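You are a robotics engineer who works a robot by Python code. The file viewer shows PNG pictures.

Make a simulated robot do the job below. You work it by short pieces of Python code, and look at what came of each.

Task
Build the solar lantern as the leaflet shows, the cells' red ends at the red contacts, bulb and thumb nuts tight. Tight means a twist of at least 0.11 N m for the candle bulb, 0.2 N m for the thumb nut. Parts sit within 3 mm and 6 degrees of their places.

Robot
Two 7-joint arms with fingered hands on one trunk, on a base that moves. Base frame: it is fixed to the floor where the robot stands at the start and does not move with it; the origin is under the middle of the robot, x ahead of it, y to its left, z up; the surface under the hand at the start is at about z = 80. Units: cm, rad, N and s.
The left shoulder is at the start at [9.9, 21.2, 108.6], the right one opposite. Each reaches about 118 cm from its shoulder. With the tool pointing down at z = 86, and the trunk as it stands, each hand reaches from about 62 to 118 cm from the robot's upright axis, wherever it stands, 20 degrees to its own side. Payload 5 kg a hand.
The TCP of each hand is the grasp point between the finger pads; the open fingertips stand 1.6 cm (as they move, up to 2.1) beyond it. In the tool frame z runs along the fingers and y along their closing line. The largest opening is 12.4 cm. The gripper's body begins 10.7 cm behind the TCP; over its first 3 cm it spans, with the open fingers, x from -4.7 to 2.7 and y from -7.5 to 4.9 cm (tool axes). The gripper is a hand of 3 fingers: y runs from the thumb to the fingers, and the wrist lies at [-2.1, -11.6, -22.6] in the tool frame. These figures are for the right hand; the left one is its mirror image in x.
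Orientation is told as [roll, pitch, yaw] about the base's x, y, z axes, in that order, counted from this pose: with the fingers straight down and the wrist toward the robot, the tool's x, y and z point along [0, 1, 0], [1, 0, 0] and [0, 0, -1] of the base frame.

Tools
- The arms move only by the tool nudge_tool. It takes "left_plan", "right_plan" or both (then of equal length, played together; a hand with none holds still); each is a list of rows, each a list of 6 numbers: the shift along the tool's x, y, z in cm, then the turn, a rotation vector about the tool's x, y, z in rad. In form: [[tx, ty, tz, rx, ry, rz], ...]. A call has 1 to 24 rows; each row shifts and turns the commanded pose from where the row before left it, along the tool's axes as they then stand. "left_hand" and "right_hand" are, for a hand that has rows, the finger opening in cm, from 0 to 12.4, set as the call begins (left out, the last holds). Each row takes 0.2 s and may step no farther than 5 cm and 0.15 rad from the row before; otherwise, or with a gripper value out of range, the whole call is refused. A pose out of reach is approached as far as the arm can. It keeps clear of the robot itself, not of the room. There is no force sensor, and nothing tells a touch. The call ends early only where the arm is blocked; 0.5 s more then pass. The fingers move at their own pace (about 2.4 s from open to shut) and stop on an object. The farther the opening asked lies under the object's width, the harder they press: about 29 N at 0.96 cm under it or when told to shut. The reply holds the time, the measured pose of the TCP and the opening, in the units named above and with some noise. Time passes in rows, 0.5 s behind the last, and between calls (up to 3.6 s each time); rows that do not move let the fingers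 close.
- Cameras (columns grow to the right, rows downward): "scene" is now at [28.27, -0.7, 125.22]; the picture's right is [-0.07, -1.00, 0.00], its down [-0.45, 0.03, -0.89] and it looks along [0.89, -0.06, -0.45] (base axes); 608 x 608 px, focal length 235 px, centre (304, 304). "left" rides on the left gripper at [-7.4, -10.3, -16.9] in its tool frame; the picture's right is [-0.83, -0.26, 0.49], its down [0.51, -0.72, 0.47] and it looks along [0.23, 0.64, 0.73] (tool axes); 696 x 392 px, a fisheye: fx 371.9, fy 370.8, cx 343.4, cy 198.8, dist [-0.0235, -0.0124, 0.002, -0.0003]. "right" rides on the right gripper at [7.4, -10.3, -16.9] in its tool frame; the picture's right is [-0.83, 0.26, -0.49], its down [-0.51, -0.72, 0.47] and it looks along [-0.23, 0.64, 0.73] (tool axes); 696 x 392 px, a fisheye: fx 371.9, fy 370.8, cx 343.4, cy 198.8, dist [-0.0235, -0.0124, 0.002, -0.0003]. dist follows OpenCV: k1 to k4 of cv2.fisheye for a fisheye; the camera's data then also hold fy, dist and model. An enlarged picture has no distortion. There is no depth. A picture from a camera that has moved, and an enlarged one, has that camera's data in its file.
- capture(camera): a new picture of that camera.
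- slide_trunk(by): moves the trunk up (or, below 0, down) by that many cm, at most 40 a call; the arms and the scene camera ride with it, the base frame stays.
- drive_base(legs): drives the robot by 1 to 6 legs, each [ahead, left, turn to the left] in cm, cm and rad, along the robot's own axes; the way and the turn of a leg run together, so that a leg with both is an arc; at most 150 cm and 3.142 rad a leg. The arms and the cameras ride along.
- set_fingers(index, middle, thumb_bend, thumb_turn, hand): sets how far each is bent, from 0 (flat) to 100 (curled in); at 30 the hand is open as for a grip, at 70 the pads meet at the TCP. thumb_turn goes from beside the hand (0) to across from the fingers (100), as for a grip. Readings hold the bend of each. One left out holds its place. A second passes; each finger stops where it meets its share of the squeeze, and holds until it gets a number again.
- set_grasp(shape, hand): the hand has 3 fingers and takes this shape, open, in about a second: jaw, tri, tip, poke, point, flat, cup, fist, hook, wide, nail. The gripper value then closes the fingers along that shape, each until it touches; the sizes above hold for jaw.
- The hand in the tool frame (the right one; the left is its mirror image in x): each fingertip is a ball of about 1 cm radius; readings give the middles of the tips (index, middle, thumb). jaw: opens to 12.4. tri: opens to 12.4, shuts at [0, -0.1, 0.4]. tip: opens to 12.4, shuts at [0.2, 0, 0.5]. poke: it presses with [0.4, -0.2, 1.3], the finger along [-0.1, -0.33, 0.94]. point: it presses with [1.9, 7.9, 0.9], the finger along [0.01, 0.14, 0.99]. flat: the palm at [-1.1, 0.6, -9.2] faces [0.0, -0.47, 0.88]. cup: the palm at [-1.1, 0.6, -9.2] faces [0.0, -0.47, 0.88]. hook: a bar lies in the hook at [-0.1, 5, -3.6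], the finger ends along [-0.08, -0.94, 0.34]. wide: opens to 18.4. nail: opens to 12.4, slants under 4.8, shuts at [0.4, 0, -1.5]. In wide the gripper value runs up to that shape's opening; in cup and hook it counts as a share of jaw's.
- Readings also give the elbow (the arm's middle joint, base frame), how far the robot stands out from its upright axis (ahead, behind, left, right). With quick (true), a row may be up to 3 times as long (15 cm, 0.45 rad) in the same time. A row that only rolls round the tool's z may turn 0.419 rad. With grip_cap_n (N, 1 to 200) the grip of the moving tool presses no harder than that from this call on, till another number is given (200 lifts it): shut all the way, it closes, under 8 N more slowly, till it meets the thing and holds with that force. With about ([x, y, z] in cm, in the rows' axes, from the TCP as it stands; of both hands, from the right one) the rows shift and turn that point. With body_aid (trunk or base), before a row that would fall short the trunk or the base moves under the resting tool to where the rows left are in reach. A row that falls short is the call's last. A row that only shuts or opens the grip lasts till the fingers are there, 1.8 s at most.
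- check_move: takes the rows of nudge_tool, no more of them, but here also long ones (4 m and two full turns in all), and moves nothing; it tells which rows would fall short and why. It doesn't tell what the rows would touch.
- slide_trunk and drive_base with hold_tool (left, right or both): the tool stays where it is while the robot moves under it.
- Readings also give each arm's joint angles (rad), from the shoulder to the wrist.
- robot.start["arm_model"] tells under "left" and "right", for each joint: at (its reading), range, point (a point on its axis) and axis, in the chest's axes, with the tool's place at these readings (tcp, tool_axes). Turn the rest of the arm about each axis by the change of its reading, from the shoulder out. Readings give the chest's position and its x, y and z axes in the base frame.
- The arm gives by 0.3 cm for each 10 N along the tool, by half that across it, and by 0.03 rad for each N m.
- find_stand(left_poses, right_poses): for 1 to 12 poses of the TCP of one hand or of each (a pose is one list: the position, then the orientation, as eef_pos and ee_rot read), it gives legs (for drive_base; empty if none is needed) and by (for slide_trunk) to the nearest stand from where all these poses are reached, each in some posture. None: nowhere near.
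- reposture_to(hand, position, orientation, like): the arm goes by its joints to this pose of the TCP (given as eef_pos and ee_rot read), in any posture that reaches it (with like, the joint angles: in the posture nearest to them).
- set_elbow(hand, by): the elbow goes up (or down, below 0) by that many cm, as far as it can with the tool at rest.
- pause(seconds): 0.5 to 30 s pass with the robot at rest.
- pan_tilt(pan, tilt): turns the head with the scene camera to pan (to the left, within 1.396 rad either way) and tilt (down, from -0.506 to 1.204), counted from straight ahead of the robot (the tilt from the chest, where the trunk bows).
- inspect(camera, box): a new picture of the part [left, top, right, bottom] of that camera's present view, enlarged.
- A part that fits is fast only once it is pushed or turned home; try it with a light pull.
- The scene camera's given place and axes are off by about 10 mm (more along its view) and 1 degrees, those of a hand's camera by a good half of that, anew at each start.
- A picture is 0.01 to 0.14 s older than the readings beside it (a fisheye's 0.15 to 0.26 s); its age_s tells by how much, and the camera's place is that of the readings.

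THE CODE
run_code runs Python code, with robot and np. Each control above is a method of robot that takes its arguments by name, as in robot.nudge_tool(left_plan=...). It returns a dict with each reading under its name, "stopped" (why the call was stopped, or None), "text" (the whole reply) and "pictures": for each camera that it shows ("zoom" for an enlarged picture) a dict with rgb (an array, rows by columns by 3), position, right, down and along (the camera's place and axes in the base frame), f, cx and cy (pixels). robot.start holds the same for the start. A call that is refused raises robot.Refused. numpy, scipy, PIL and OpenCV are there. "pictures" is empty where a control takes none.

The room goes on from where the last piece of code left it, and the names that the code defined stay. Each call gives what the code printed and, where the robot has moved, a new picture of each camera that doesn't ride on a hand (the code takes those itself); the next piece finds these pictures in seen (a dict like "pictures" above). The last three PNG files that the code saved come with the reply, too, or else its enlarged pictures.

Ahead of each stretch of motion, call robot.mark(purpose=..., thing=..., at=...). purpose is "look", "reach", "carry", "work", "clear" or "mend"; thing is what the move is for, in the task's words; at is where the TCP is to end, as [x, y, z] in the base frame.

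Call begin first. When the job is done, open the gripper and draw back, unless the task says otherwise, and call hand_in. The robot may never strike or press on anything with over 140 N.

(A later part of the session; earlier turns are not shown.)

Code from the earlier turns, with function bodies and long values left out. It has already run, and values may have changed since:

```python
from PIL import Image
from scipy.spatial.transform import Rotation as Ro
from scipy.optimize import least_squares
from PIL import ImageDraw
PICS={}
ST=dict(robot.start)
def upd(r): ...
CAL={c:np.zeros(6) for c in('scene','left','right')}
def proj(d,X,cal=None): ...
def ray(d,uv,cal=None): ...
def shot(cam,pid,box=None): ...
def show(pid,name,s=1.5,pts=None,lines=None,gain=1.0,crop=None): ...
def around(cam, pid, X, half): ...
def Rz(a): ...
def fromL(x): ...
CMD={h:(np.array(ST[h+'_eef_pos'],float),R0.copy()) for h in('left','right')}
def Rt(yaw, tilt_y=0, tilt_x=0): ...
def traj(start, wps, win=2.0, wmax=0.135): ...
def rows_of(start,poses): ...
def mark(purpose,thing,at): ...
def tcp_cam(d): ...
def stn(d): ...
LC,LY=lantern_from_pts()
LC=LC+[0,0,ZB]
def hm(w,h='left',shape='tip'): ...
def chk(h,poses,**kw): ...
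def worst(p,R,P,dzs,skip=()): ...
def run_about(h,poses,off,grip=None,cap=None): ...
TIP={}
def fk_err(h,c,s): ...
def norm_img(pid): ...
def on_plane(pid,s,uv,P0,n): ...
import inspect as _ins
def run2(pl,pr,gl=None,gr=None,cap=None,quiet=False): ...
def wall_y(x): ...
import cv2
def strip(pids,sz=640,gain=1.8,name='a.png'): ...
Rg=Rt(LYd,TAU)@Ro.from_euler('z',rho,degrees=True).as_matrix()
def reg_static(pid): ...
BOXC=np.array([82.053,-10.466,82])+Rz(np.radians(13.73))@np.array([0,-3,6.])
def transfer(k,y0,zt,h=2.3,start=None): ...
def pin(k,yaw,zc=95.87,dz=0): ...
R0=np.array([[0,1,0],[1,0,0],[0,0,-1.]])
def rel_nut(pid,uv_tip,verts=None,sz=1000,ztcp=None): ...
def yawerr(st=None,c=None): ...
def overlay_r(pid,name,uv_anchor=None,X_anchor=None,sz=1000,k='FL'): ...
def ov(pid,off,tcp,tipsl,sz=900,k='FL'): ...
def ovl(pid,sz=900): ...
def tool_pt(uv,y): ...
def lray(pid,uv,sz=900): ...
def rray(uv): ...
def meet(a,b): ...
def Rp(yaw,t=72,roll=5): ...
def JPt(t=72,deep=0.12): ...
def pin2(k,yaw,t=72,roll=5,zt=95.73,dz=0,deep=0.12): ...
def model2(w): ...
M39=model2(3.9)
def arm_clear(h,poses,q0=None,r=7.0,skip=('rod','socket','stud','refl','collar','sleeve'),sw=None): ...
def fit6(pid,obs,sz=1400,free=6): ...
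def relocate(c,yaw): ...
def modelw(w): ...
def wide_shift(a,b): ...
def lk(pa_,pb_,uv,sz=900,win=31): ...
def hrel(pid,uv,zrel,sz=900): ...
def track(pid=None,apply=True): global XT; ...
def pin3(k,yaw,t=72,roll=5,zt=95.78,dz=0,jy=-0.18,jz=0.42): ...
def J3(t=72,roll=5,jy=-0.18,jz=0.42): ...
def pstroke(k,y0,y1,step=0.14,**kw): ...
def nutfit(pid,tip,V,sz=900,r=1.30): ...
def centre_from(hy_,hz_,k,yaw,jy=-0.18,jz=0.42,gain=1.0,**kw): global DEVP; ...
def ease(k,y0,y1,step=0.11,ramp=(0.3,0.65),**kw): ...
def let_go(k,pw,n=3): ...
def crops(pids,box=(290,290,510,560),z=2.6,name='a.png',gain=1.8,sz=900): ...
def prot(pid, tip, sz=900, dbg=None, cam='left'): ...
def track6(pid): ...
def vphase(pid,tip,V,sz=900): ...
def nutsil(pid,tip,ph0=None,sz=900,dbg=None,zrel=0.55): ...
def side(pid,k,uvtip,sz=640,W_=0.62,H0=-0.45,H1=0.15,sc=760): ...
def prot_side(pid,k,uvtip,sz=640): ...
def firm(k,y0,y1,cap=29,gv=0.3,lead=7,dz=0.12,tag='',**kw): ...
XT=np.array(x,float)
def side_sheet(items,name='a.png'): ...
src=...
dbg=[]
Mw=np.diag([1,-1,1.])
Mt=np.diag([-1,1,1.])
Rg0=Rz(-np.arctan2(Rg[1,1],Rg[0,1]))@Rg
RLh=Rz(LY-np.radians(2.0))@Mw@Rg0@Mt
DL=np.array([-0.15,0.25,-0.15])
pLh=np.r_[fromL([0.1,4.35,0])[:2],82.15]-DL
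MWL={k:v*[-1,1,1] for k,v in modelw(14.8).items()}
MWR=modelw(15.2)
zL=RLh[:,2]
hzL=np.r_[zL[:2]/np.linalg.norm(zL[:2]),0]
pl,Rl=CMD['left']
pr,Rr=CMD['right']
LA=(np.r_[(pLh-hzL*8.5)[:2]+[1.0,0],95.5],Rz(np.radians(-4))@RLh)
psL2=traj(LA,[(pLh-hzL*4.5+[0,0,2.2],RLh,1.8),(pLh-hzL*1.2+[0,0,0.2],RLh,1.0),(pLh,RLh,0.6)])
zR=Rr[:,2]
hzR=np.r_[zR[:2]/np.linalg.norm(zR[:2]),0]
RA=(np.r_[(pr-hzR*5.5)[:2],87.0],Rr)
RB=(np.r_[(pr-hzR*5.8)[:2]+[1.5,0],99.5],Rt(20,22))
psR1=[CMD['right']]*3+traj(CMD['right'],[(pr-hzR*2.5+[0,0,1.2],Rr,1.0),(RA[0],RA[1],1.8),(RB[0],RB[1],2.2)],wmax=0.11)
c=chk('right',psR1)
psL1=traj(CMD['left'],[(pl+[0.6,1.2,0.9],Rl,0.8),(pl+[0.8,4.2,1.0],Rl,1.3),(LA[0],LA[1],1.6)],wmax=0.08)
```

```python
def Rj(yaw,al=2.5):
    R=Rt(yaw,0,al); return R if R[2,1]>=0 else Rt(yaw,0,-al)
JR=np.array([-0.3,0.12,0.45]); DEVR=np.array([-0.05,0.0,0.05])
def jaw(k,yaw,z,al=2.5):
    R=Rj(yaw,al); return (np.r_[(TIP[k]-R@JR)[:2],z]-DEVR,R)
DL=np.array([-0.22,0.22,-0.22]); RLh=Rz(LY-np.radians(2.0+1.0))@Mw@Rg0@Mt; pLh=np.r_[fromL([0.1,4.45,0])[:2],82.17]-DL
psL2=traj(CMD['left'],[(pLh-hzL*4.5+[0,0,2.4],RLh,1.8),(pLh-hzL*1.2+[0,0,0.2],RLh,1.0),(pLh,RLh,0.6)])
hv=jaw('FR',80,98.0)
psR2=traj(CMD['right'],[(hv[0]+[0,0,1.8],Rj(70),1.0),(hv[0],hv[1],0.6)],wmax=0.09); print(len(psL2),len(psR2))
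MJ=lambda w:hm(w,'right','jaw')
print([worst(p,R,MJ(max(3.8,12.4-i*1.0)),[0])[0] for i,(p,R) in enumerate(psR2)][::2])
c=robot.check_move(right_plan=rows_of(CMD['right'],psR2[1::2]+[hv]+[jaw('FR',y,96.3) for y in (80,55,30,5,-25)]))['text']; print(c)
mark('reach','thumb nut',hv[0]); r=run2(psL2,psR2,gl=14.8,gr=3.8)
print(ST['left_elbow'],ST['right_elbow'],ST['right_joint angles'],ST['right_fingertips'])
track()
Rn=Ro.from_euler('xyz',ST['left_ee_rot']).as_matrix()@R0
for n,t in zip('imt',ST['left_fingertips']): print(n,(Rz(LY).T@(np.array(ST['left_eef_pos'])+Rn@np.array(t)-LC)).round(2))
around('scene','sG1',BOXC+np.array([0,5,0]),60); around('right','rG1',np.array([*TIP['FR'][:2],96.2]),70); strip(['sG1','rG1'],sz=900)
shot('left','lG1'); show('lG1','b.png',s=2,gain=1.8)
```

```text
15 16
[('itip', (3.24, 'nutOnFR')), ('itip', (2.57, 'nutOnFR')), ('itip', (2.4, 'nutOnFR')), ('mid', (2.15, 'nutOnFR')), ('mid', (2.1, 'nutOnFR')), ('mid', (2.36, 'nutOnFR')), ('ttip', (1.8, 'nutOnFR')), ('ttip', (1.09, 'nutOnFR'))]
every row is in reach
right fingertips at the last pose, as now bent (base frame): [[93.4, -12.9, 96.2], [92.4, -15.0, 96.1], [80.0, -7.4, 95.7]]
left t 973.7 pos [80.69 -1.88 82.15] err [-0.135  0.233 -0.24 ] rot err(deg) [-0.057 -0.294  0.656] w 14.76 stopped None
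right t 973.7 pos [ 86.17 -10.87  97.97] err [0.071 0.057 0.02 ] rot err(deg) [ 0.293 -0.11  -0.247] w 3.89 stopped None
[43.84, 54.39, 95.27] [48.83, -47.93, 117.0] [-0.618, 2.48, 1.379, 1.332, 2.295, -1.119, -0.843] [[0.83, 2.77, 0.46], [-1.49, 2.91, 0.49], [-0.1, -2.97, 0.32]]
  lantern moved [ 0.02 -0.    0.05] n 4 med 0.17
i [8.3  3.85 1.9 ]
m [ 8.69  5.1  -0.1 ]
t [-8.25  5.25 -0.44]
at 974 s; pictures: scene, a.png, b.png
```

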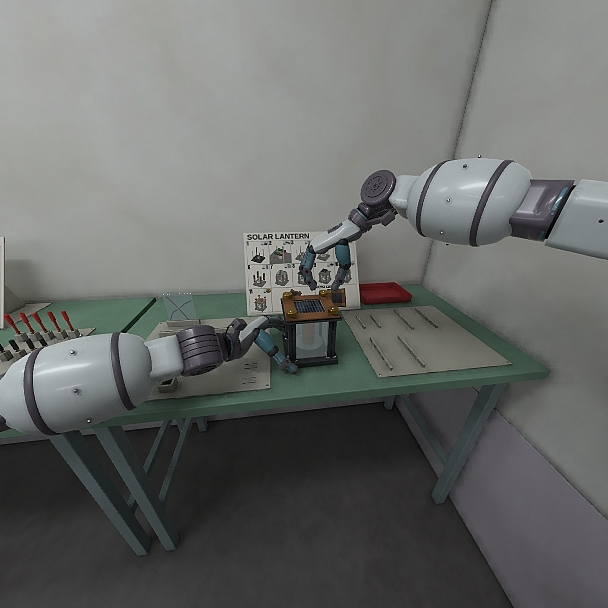

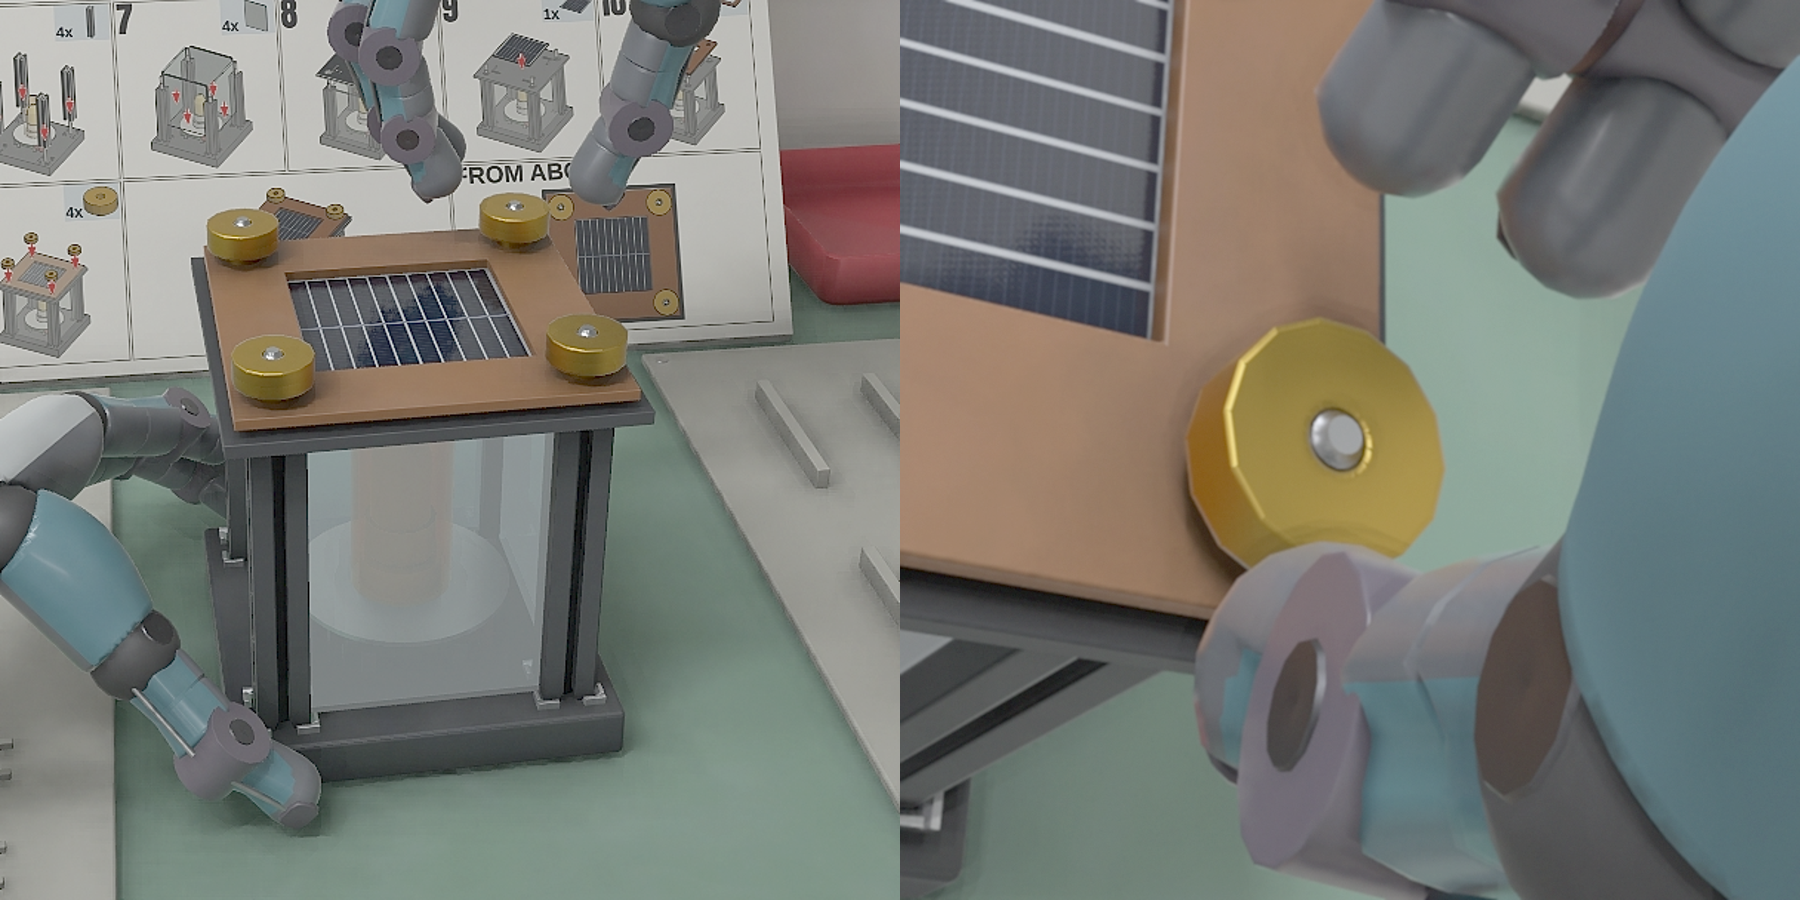

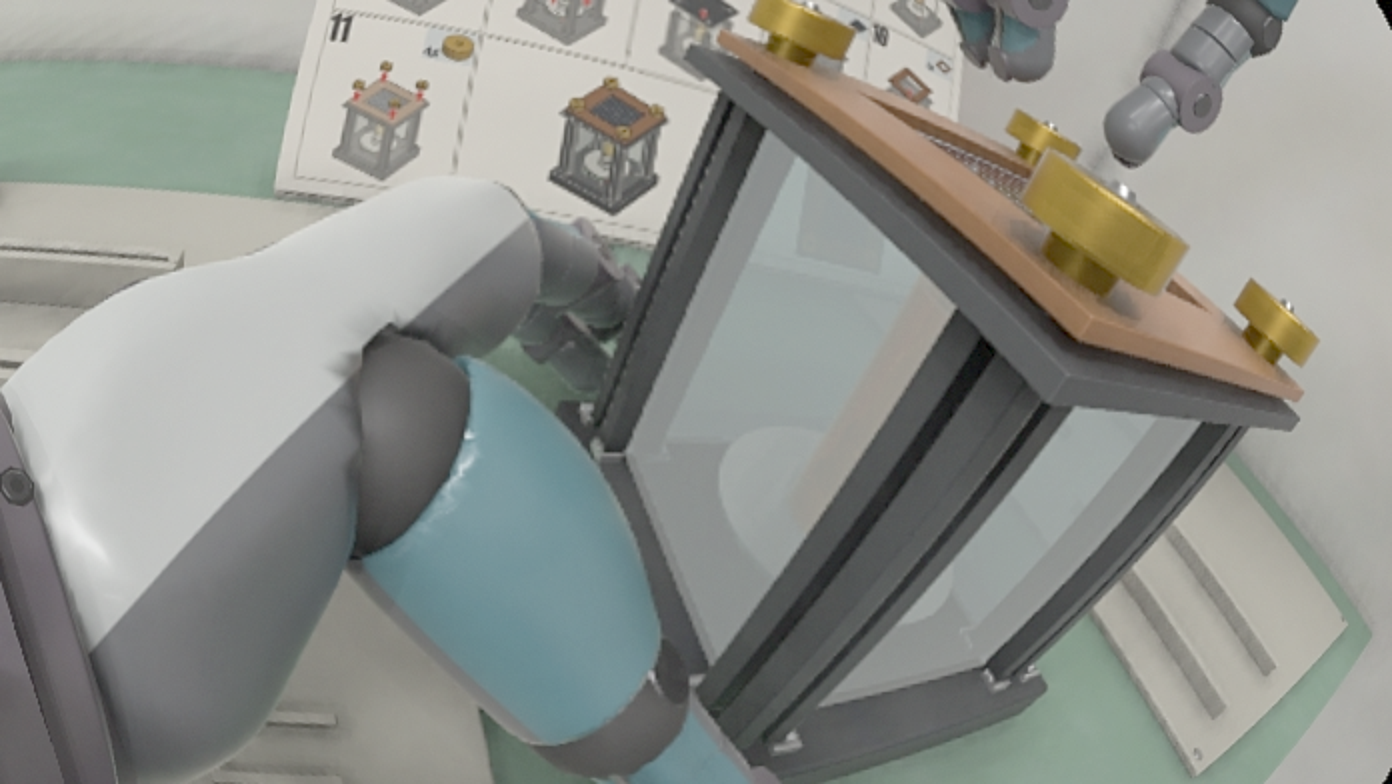

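```python
def vrel(pid,tip,zrel,sz=900):
    d=PICS[pid]; key=stn(d); sv=CAL.pop(key,None); p,R=tcp_cam(d); s=sz/d['rgb'].shape[1]
    X=on_plane(pid,s,tip,p+np.array([0,0,zrel]),np.array([0,0,1.]))-p
    if sv is not None: CAL[key]=sv
    return X,R
X,R=vrel('rG1',(445,435),96.26-97.97); print('rod tip rel TCP',X.round(2),'want',(R@JR).round(2))
f=nutsil('rG1',(445,435),zrel=96.26-97.97); print({k:(float(v) if k!='rel' else v) for k,v in f.items()})
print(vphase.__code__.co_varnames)
src=_ins.getsource(vphase).replace("def vphase(pid,tip,V,sz=900):","def vphase(pid,tip,V,sz=900,zrel=0.55):").replace("np.array([0,0,0.55])","np.array([0,0,zrel])"); exec(src)
print(vphase('rG1',(445,435),[(420,319),(377,324),(341,358),(328,411),(338,472),(536,516),(545,468),(535,411),(510,367),(470,333)],zrel=96.26-97.97))
# new reference for the lantern's tracking
BOX2=BOXC+np.array([0,2.5,0]); around('scene','sRef',BOX2,50); print(reg_static('sRef')); XT0=XT.copy(); LCr=LC.copy(); LYr=LY
LOC3=[(-5,5,16.01),(-5,-5,16.01),(5,-5,16.01),(5,5,16.01),(-6.75,-6.75,0),(-6.75,-6.75,1.75),(-6.3,6.3,14.4),(-6.3,-6.3,14.4),(-6.75,6.75,13.6),(-6.75,-6.75,13.6),(3.8,-3.8,14.2),(-3.8,-3.8,14.2),(-3.8,3.8,14.2),(3.8,3.8,14.2),(-6,-5.7,1.95),(-6,-4.2,1.95),(-6,4.2,1.95),(0,0,14.0),(-5.9,-5.9,12.2),(-5.9,4.1,12.2)]
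def track2(pid=None,apply=True,six=False):
    global XT
    pid=pid or 'sK%d'%len(PICS)
    if pid not in PICS: around('scene',pid,BOX2,50)
    reg_static(pid); A=norm_img('sRef'); B=norm_img(pid); Xl=np.array(LOC3,float)
    def P(x,pid):
        x=np.r_[x,np.zeros(6-len(x))]; R=Ro.from_rotvec(np.radians([x[4],x[5],0])).as_matrix()@Rz(np.radians(x[2])); return proj(pid,np.array([x[0],x[1],80.25+x[3]])+Xl@R.T)
    f=P(XT0,'sRef'); x=np.array(XT,float)
    for it in range(3):
        g=(P(x,pid)-0.5).astype(np.float32).reshape(-1,1,2)
        g,st,er=cv2.calcOpticalFlowPyrLK(A,B,(f-0.5).astype(np.float32).reshape(-1,1,2),g,winSize=(21,21),maxLevel=2,flags=cv2.OPTFLOW_USE_INITIAL_FLOW); g=g[:,0]+0.5; m=(st[:,0]==1)&(er[:,0]<12)
        if m.sum()<4: print('  track lost',m.sum()); return None
        q=least_squares(lambda x:(P(x,pid)-g)[m].ravel(),x,loss='cauchy',f_scale=0.7); x=q.x
    q6=least_squares(lambda x:np.r_[(P(x,pid)-g)[m].ravel(),30*(x[3]-0.118*(abs(x[4])+abs(x[5])))],np.r_[x,0,1e-3,1e-3],loss='cauchy',f_scale=0.7)
    d=x-XT; print('  lantern moved',d.round(2),'n',m.sum(),'med',np.median(np.abs(q.fun)).round(2),'tilt',q6.x[4:].round(2))
    if apply: XT=x; relocate(LCr[:2]+(x-XT0)[:2],LYr+np.radians((x-XT0)[2]))
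    return d
track2(apply=False)
for k in TIP: around('left','lp'+k,np.array([*TIP[k][:2],95.9]),34 if k!='NL' else 55)
strip(['lpFL','lpFR'],sz=640,name='a.png'); strip(['lpNL','lpNR'],sz=640,name='b.png')
```

```text
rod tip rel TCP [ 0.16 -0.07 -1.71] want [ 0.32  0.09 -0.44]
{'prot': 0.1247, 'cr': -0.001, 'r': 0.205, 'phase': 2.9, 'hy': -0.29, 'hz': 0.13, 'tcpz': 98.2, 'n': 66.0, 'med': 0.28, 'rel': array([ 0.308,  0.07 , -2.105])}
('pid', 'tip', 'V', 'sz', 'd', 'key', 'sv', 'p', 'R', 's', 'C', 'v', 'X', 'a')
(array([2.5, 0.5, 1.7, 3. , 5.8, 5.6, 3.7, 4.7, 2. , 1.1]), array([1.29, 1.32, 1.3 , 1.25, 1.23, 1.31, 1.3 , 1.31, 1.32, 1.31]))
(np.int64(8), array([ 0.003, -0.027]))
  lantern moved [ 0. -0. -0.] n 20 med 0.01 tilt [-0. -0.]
at 974 s; pictures: a.png, b.png
```

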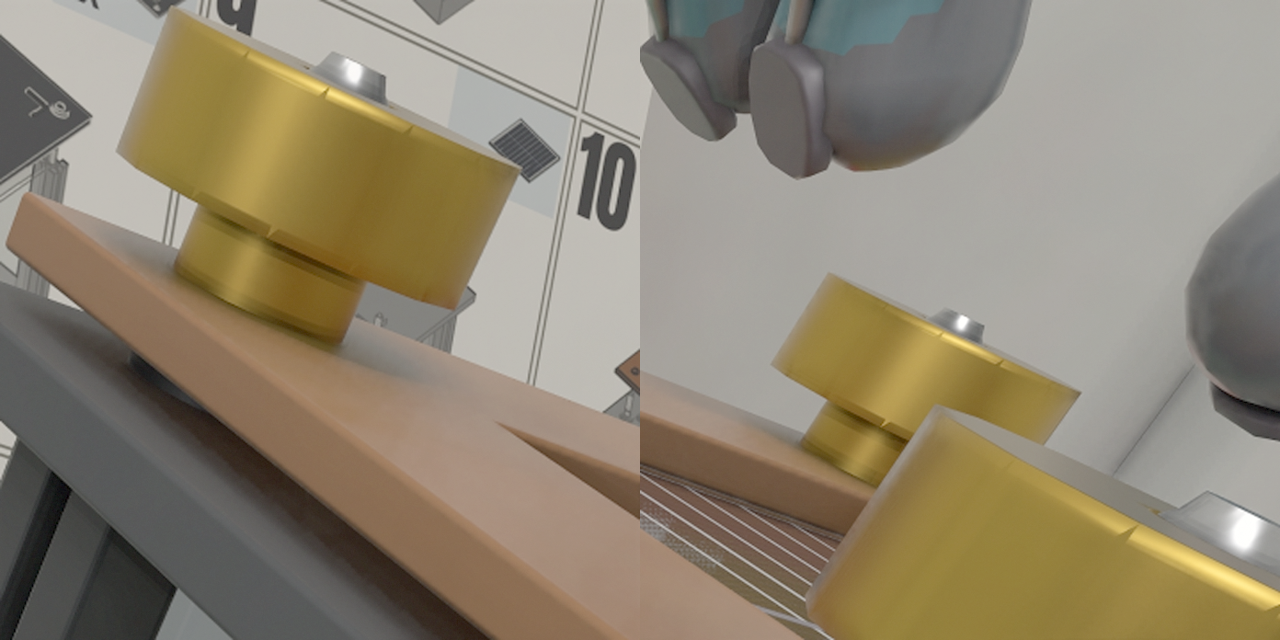

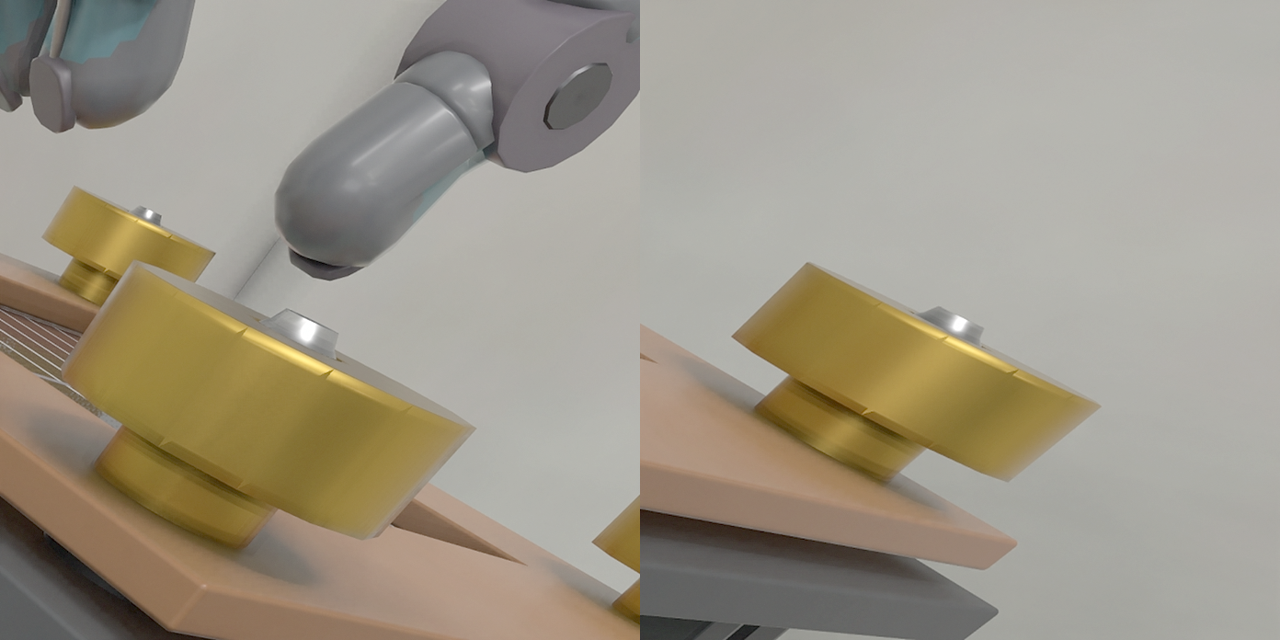

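```python
DEVR=np.array([0.08,0.11,0.03])
tg=jaw('FR',80,96.42); ps=traj(CMD['right'],[(tg[0],tg[1],0.55)],win=1.5); ps=ps+[ps[-1]]*max(0,5-len(ps))
mark('reach','thumb nut',tg[0]); r=run2([CMD['left']]*len(ps),ps,gl=12.8,gr=3.6,cap=16)
print(ST['left_fingertips'],ST['right_fingertips']); track2()
for k in TIP: around('left','lp'+k,np.array([*TIP[k][:2],95.9]),34 if k!='NL' else 55)
around('left','lG2',np.array([*TIP['FR'][:2],95.6]),60); around('right','rG2',np.array([*TIP['FR'][:2],96.2]),70); strip(['lG2','rG2'],sz=900)
around('scene','sG2',np.array([*TIP['FR'][:2],95.6]),20); strip(['sG2'],sz=800,name='b.png')
```

```text
left t 975.1 pos [80.7  -1.84 82.26] err [-0.125  0.273 -0.13 ] rot err(deg) [-0.197  0.273  0.474] w 13.6 stopped None
right t 975.1 pos [ 86.06 -10.96  96.44] err [0.066 0.077 0.05 ] rot err(deg) [ 0.226 -0.157 -0.364] w 3.71 stopped None
[[-0.76, 7.41, 0.08], [1.49, 7.5, 0.23], [-0.03, -7.71, -0.12]] [[0.83, 2.77, 0.46], [-1.49, 2.68, 0.49], [-0.1, -2.97, 0.32]]
  lantern moved [0.01 0.   0.03] n 18 med 0.09 tilt [-0.03 -0.05]
at 975 s; pictures: scene, a.png, b.png
```

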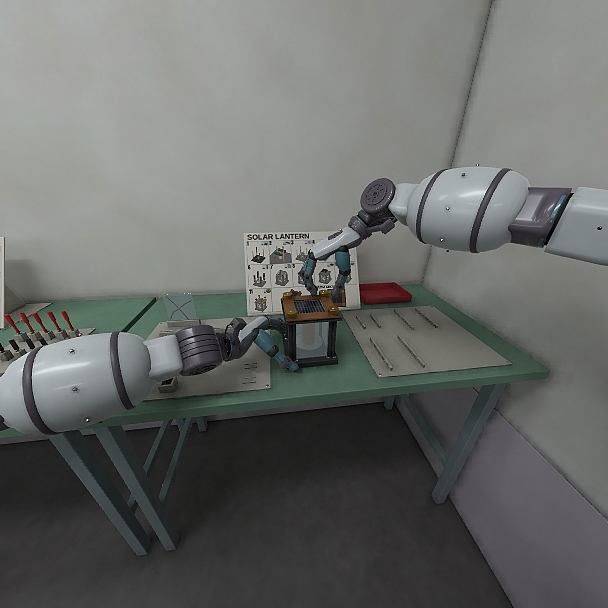

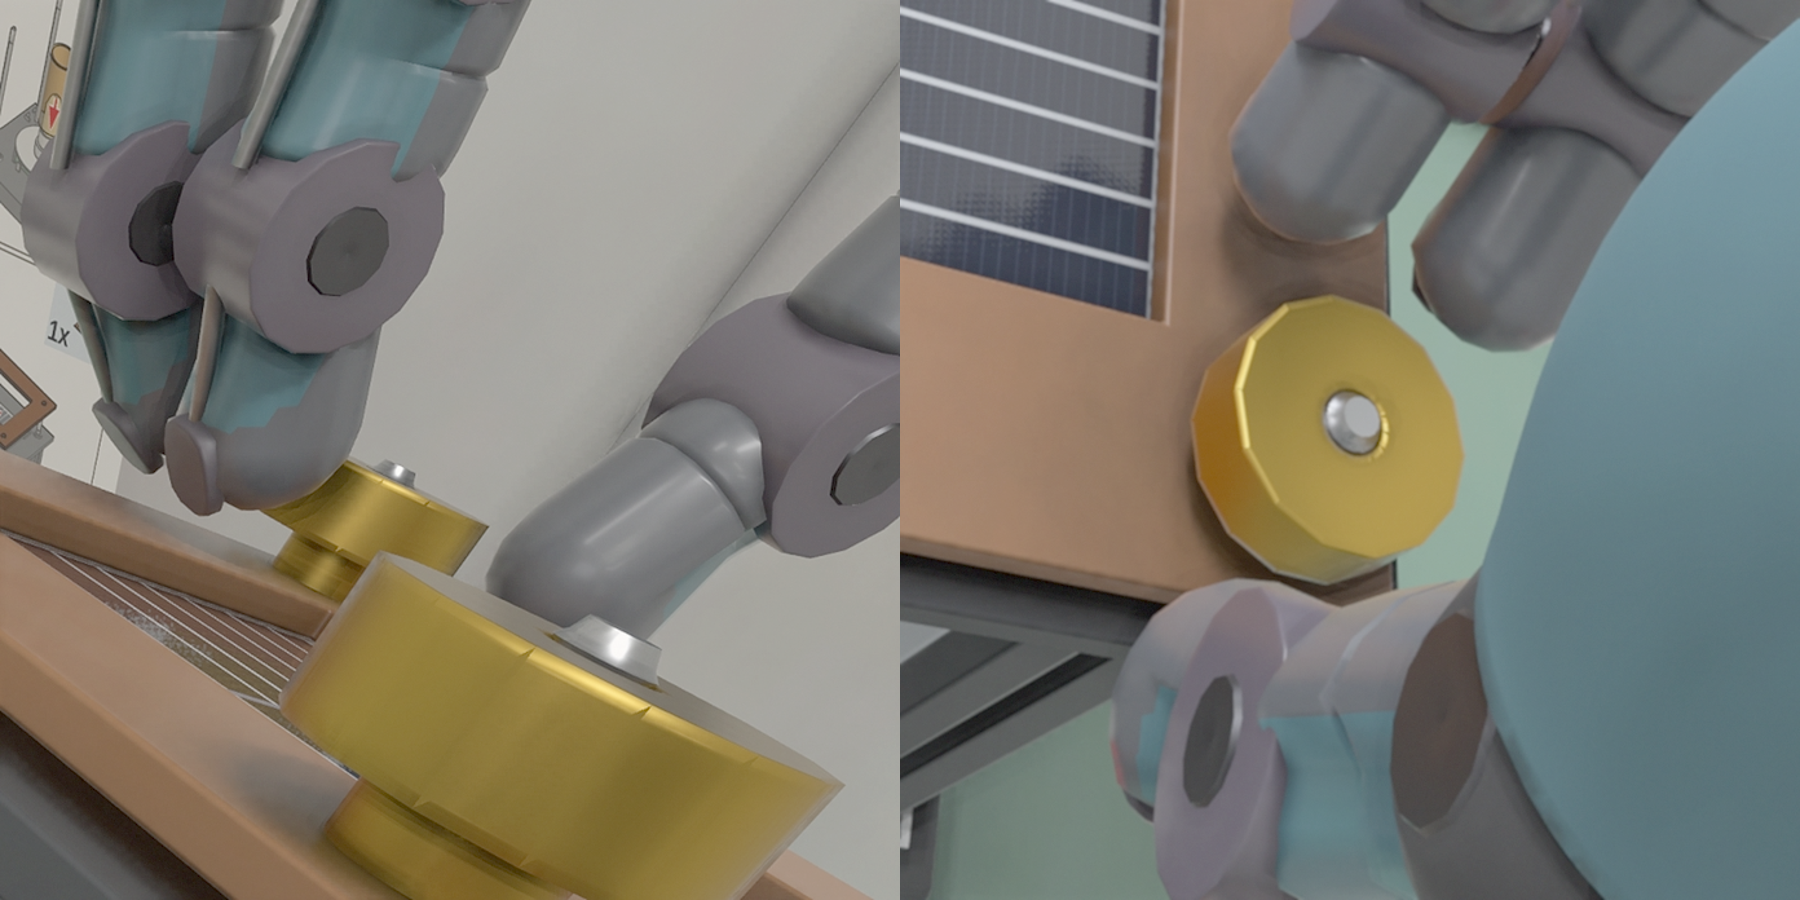

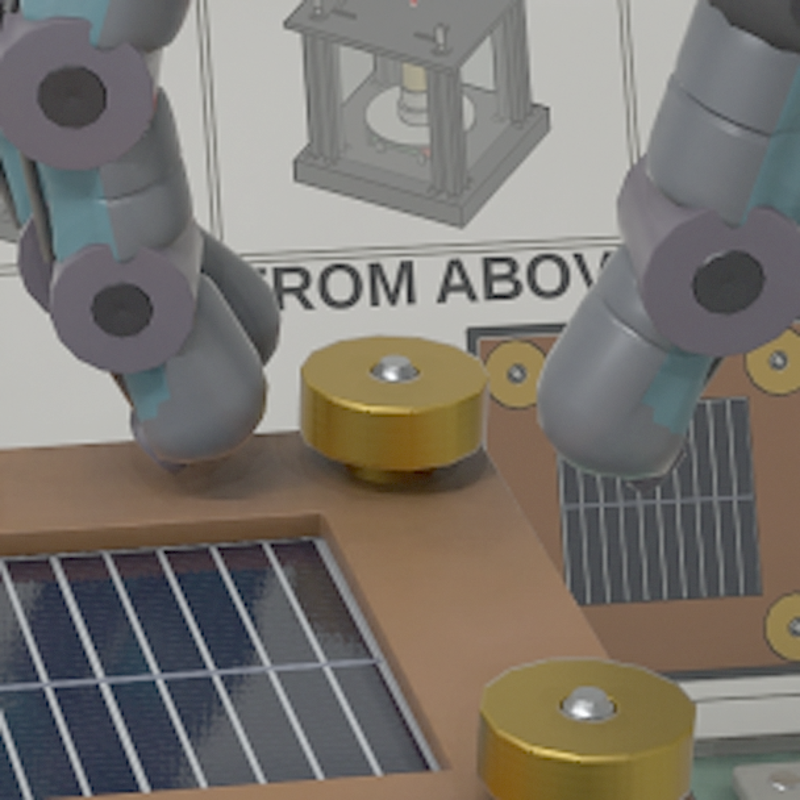

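```python
def height(pid,uv,Xxy,ref_uv,k,sz=900):
    d=PICS[pid]; s=sz/d['rgb'].shape[1]
    def zz(uv,P): o,v=ray(d,np.array(uv)/s); return o[2]+v[2]*np.linalg.norm(np.array(P)[:2]-o[:2])/np.linalg.norm(v[:2])
    return round(zz(uv,Xxy)-zz(ref_uv,TIP[k])+96.26,3)
p_,R_=CMD['right']; p_=p_+DEVR
print('index nail',height('lG2',(207,515),p_+R_@np.array([0.83,3.1,1.5]),(401,464),'FR'),'middle nail',height('lG2',(153,474),p_+R_@np.array([-1.49,3.0,1.5]),(401,464),'FR'))
X,R=vrel('rG2',(461,412),96.26-96.44); print('rod tip rel TCP',X.round(2),'want',(R@JR).round(2))
print(vphase('rG2',(461,412),[(430,295),(386,301),(351,336),(337,390),(346,450),(376,507),(421,546),(471,559),(517,545),(551,506),(564,456),(555,397),(525,345),(482,309)],zrel=96.26-96.44))
strip(['lpFL','lpFR'],sz=640,name='a.png'); strip(['lpNL','lpNR'],sz=640,name='b.png')
```

```text
index nail 95.036 middle nail 95.024
rod tip rel TCP [ 0.38  0.17 -0.18] want [ 0.32  0.09 -0.44]
(array([ 3.4,  2.3,  3.8,  5.3,  5.5,  5.3,  3.3,  0.8, -0.5,  0.9,  0.4,  1.2,  1.4,  1.3]), array([1.26, 1.29, 1.28, 1.28, 1.3 , 1.35, 1.37, 1.36, 1.33, 1.31, 1.32, 1.33, 1.32, 1.3 ]))
at 975 s; pictures: a.png, b.png
```

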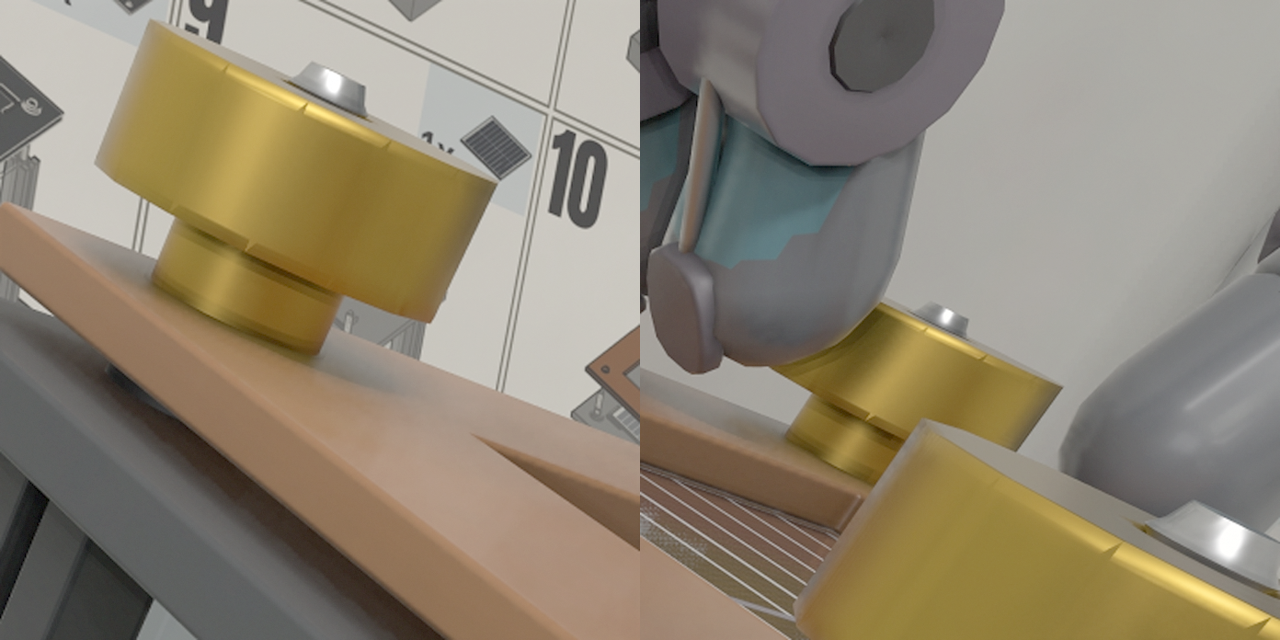

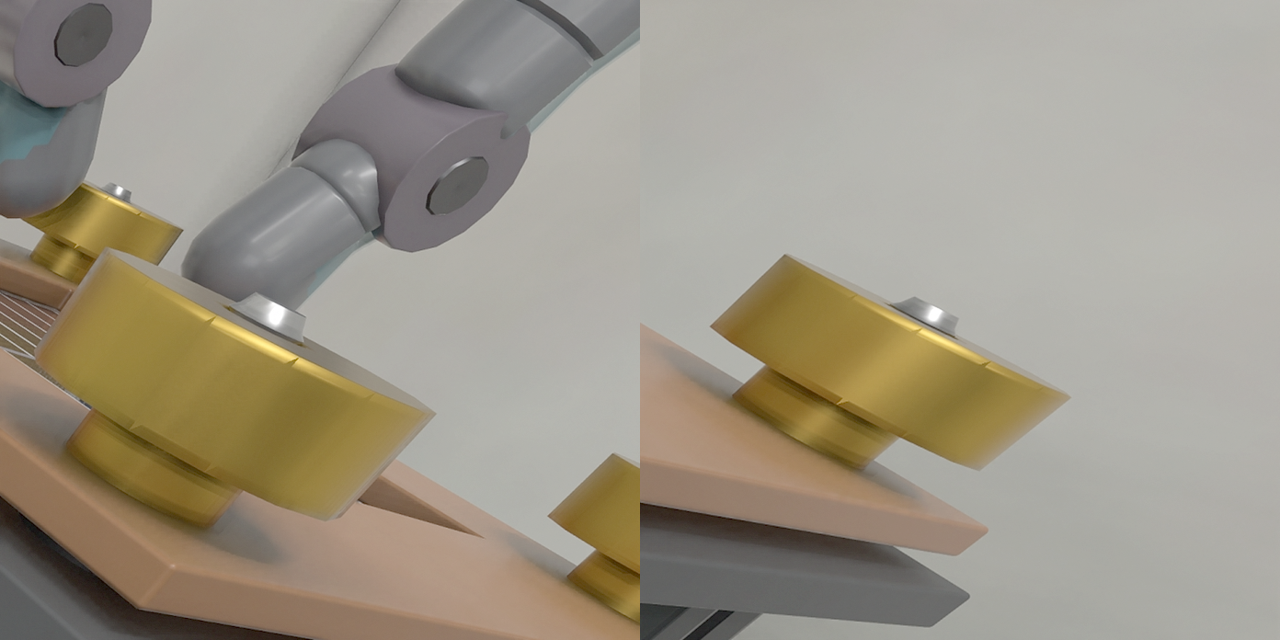

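```python
side_sheet([('lpFL','FL',(332,70),640),('lpFR','FR',(306,307),640),('lpNL','NL',(276,303),640),('lpNR','NR',(295,305),640)])
for k in TIP: PICS['lp0'+k]=PICS['lp'+k]
```

```text
at 975 s; pictures: a.png
```

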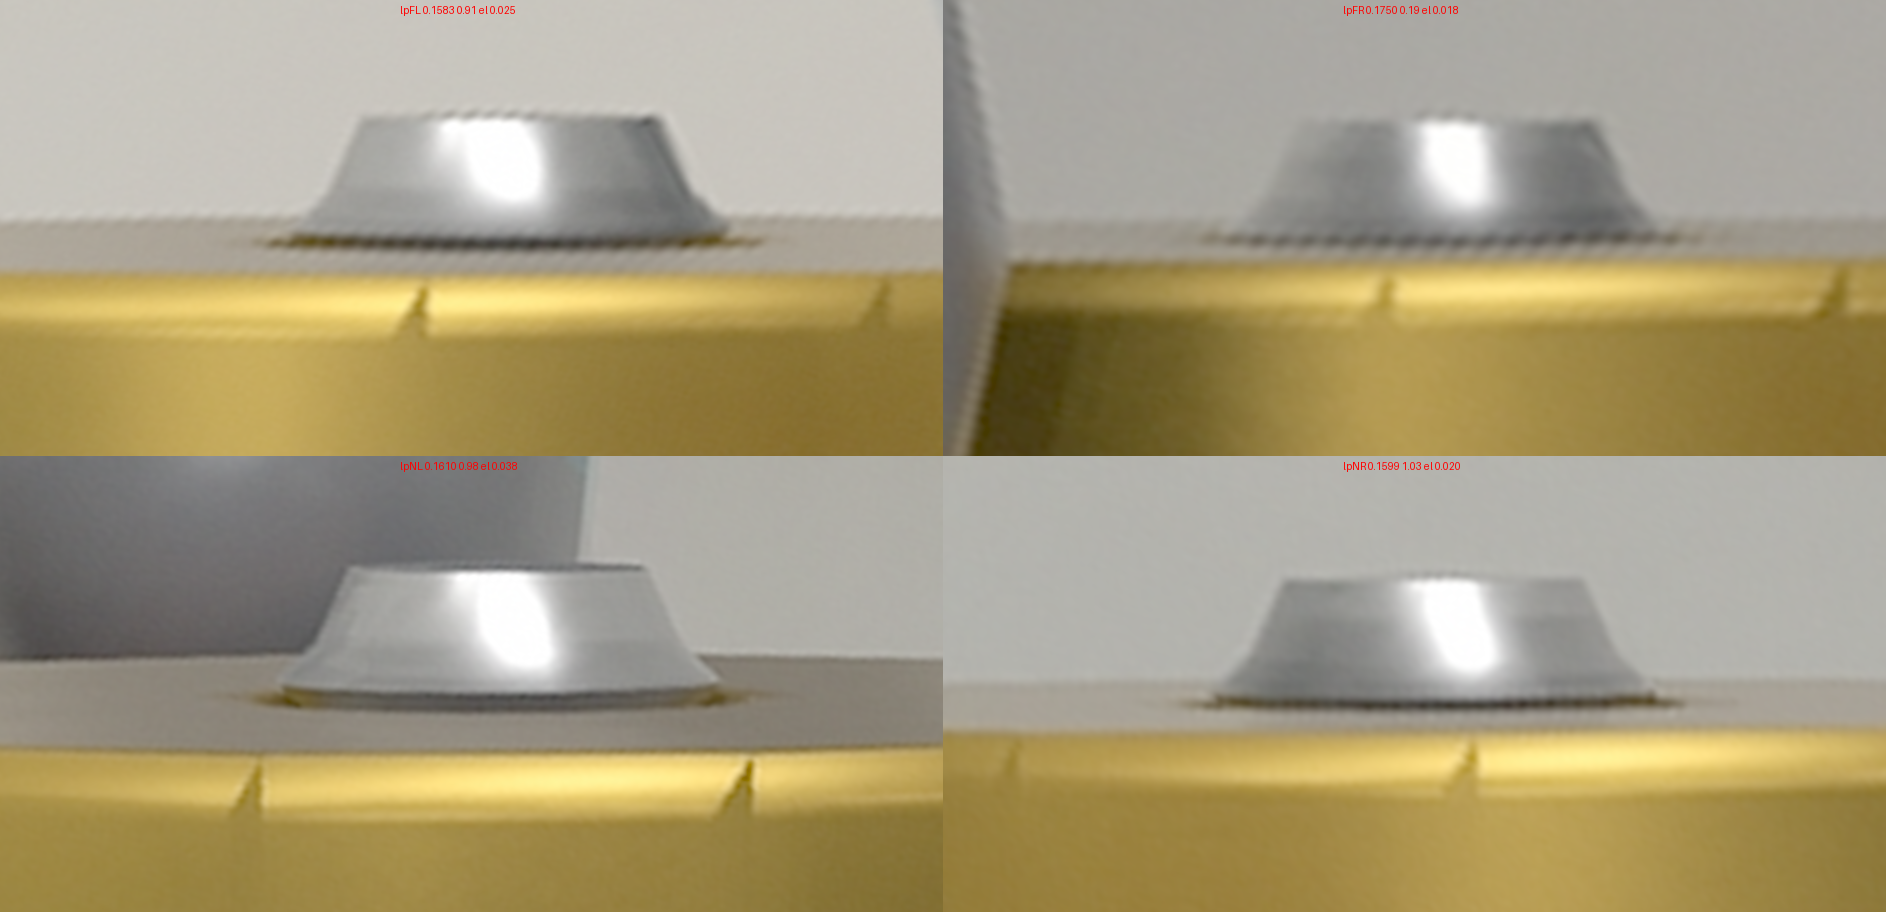

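```python
def yawR(): R=CMD['right'][1]; return np.degrees(np.arctan2(R[1,1],R[0,1]))
def yerrR(st=None):
    st=ST if st is None else st; c=CMD['right']; Rm=Ro.from_euler('xyz',st['right_ee_rot']).as_matrix()@R0
    return np.array([fk_err('right',c,st)[1][2],np.degrees(Ro.from_matrix(Rm@c[1].T).as_rotvec())[2]])
def rstroke(k,y0,y1,cap=22,gv=0.6,lead=5,z0=96.19,z1=96.14,step=0.14,tag=''):
    n=int(np.ceil(np.radians(y0-y1)/step+0.8)); w=np.ones(n); w[0]=0.5; w[-1]=0.7
    ps=[jaw(k,y0,z0)]*lead+[jaw(k,y,z1) for y in y0+(y1-y0)*np.cumsum(w)/w.sum()]
    mark('work','thumb nut',ps[-1][0]); r=run_about('right',ps,JR,grip=gv,cap=cap)
    print('  tips',ST['right_fingertips'],'yaw err',yerrR(),'L',ST['left_width'],ST['left_eef_pos'],ST['left_fingertips'])
    shot('right','r'+tag+'w'); around('right','r'+tag,np.array([*TIP[k][:2],96.2]),70); around('left','l'+tag,np.array([*TIP[k][:2],95.6]),50 if k!='NL' else 80)
    track2('s'+tag,apply=False); strip(['l'+tag,'r'+tag],sz=900)
DEVR[:2]-=np.array([0.04,0.05])
print('free',yerrR())
rstroke('FR',80,-15,tag='G3')
```

```text
free [-0.386 -0.364]
right t 979.2 pos [ 86.66 -10.56  96.21] err [0.355 0.01  0.1  ] rot err(deg) [ 0.061 -0.216  0.051] w 1.02 stopped None
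  tips [[0.81, 0.9, 0.24], [-1.65, 1.59, 0.65], [0.33, -0.56, 0.06]] yaw err [-0.063  0.051] L 12.86 [80.67, -2.0, 82.07] [[-0.82, 7.0, 0.29], [1.43, 7.68, 0.21], [-0.06, -7.4, -0.09]]
  lantern moved [ 0.09 -0.74 -3.33] n 11 med 0.25 tilt [-0.03 -0.22]
at 979 s; pictures: scene, a.png
```

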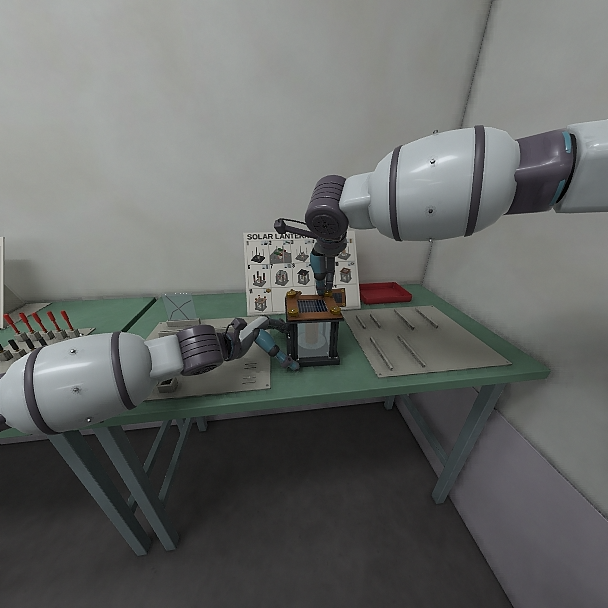

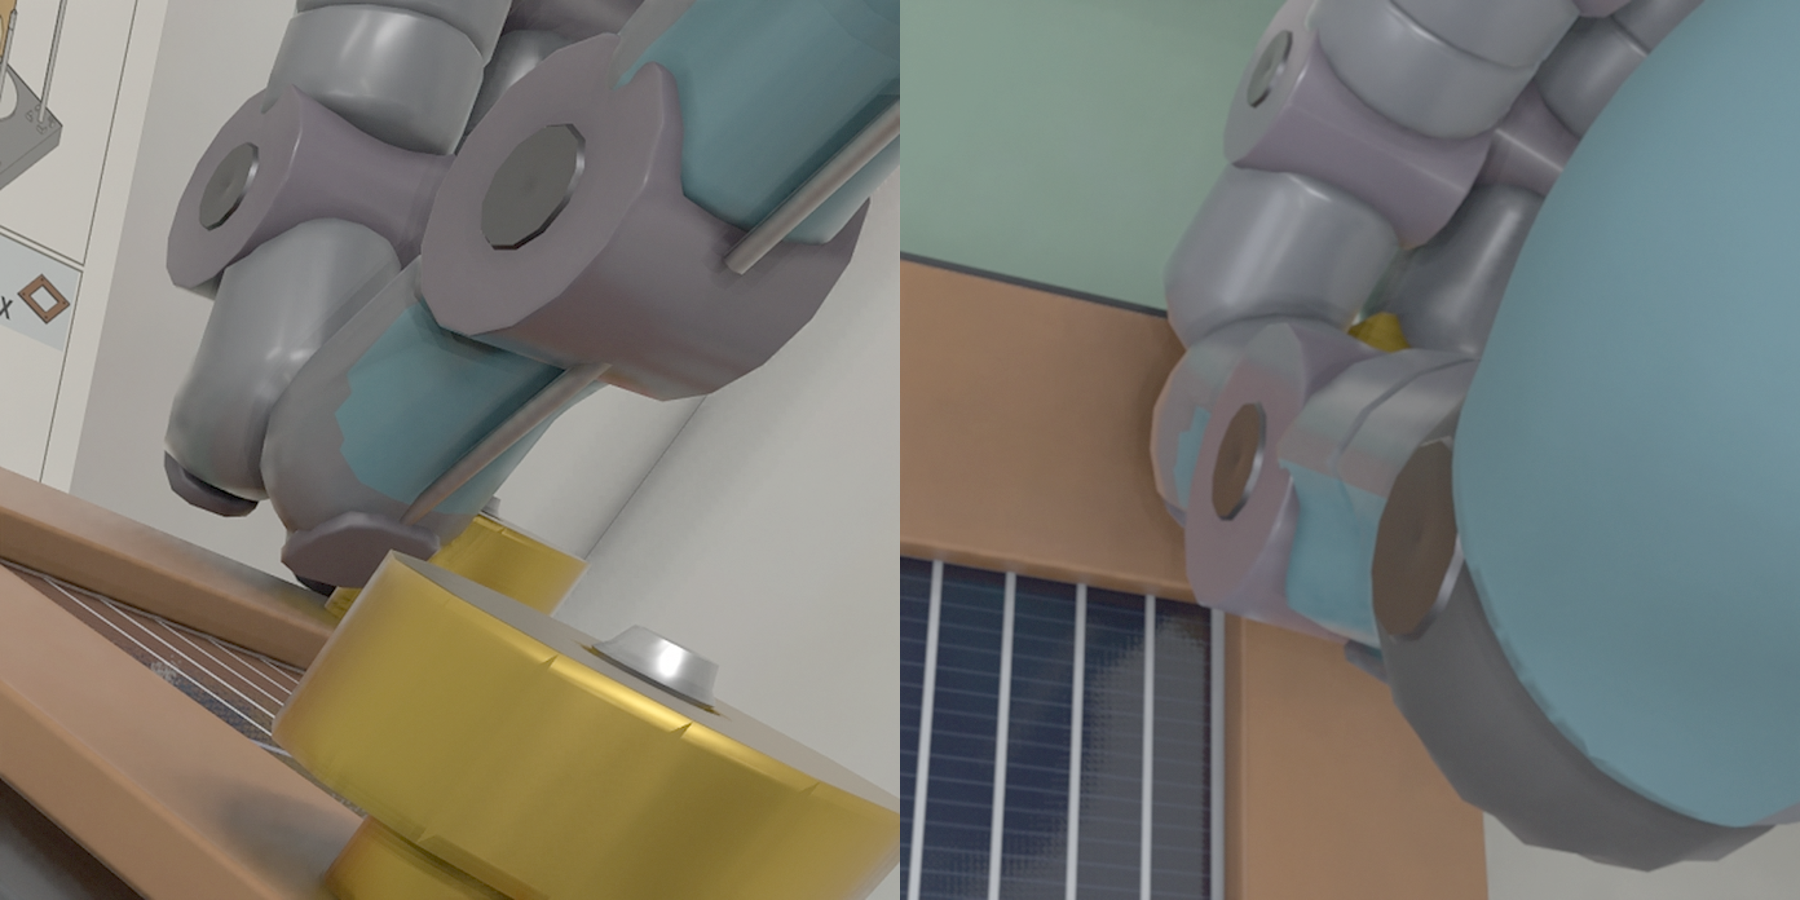

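```python
import inspect as _ins
track2()
print(LC, np.degrees(LY), TIP)
around('right','rX1',np.array([*TIP['FR'][:2],96.2]),80)
around('left','lX1',np.array([*TIP['FR'][:2],95.6]),55)
around('scene','sX1',np.array([*LC[:2],88]),60)
strip(['lX1','rX1','sX1'],sz=700)
```

```text
lantern moved [ 0.09 -0.74 -3.33] n 11 med 0.25 tilt [-0.03 -0.22]
[81.043 -7.078 82.   ] 2.116592739125426 {'NL': array([75.861, -2.266, 96.26 ]), 'NR': array([ 76.231, -12.259,  96.26 ]), 'FL': array([85.854, -1.897, 96.26 ]), 'FR': array([ 86.224, -11.89 ,  96.26 ])}
at 979 s; pictures: none, as the robot has not moved
```

View a.png

```text
The path a.png is not an absolute path, it should start with `/`. Maybe you meant /a.png?
```

```python
import os; print(os.getcwd(), os.listdir('.')[:30])
strip(['lX1','rX1','sX1'],sz=700)
```

```text
/workdir/runs/start0 ['smAz.png', 'rnDz.png', 'lroofD.png', 'lfrE.png', 'now.json', '_t.png', '.link', 'spanB.png', 'rfrA.png', 'lpanA.png', 'q1.png', 'rnBz.png', 'lfrC.png', 'rroofA.png', 'leaf.png', 'lnAz.png', 'spanC.png', '.new', 'q0.png', 'rnCz.png', 'snBz.png', 'a.png', 'lpanB.png', 'sroofA.png', 'sfrE.png', 'rmBz.png', 'smBz.png', '.mark', 'lfrA.png', 'rroofC.png']
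at 979 s; pictures: none, as the robot has not moved
```

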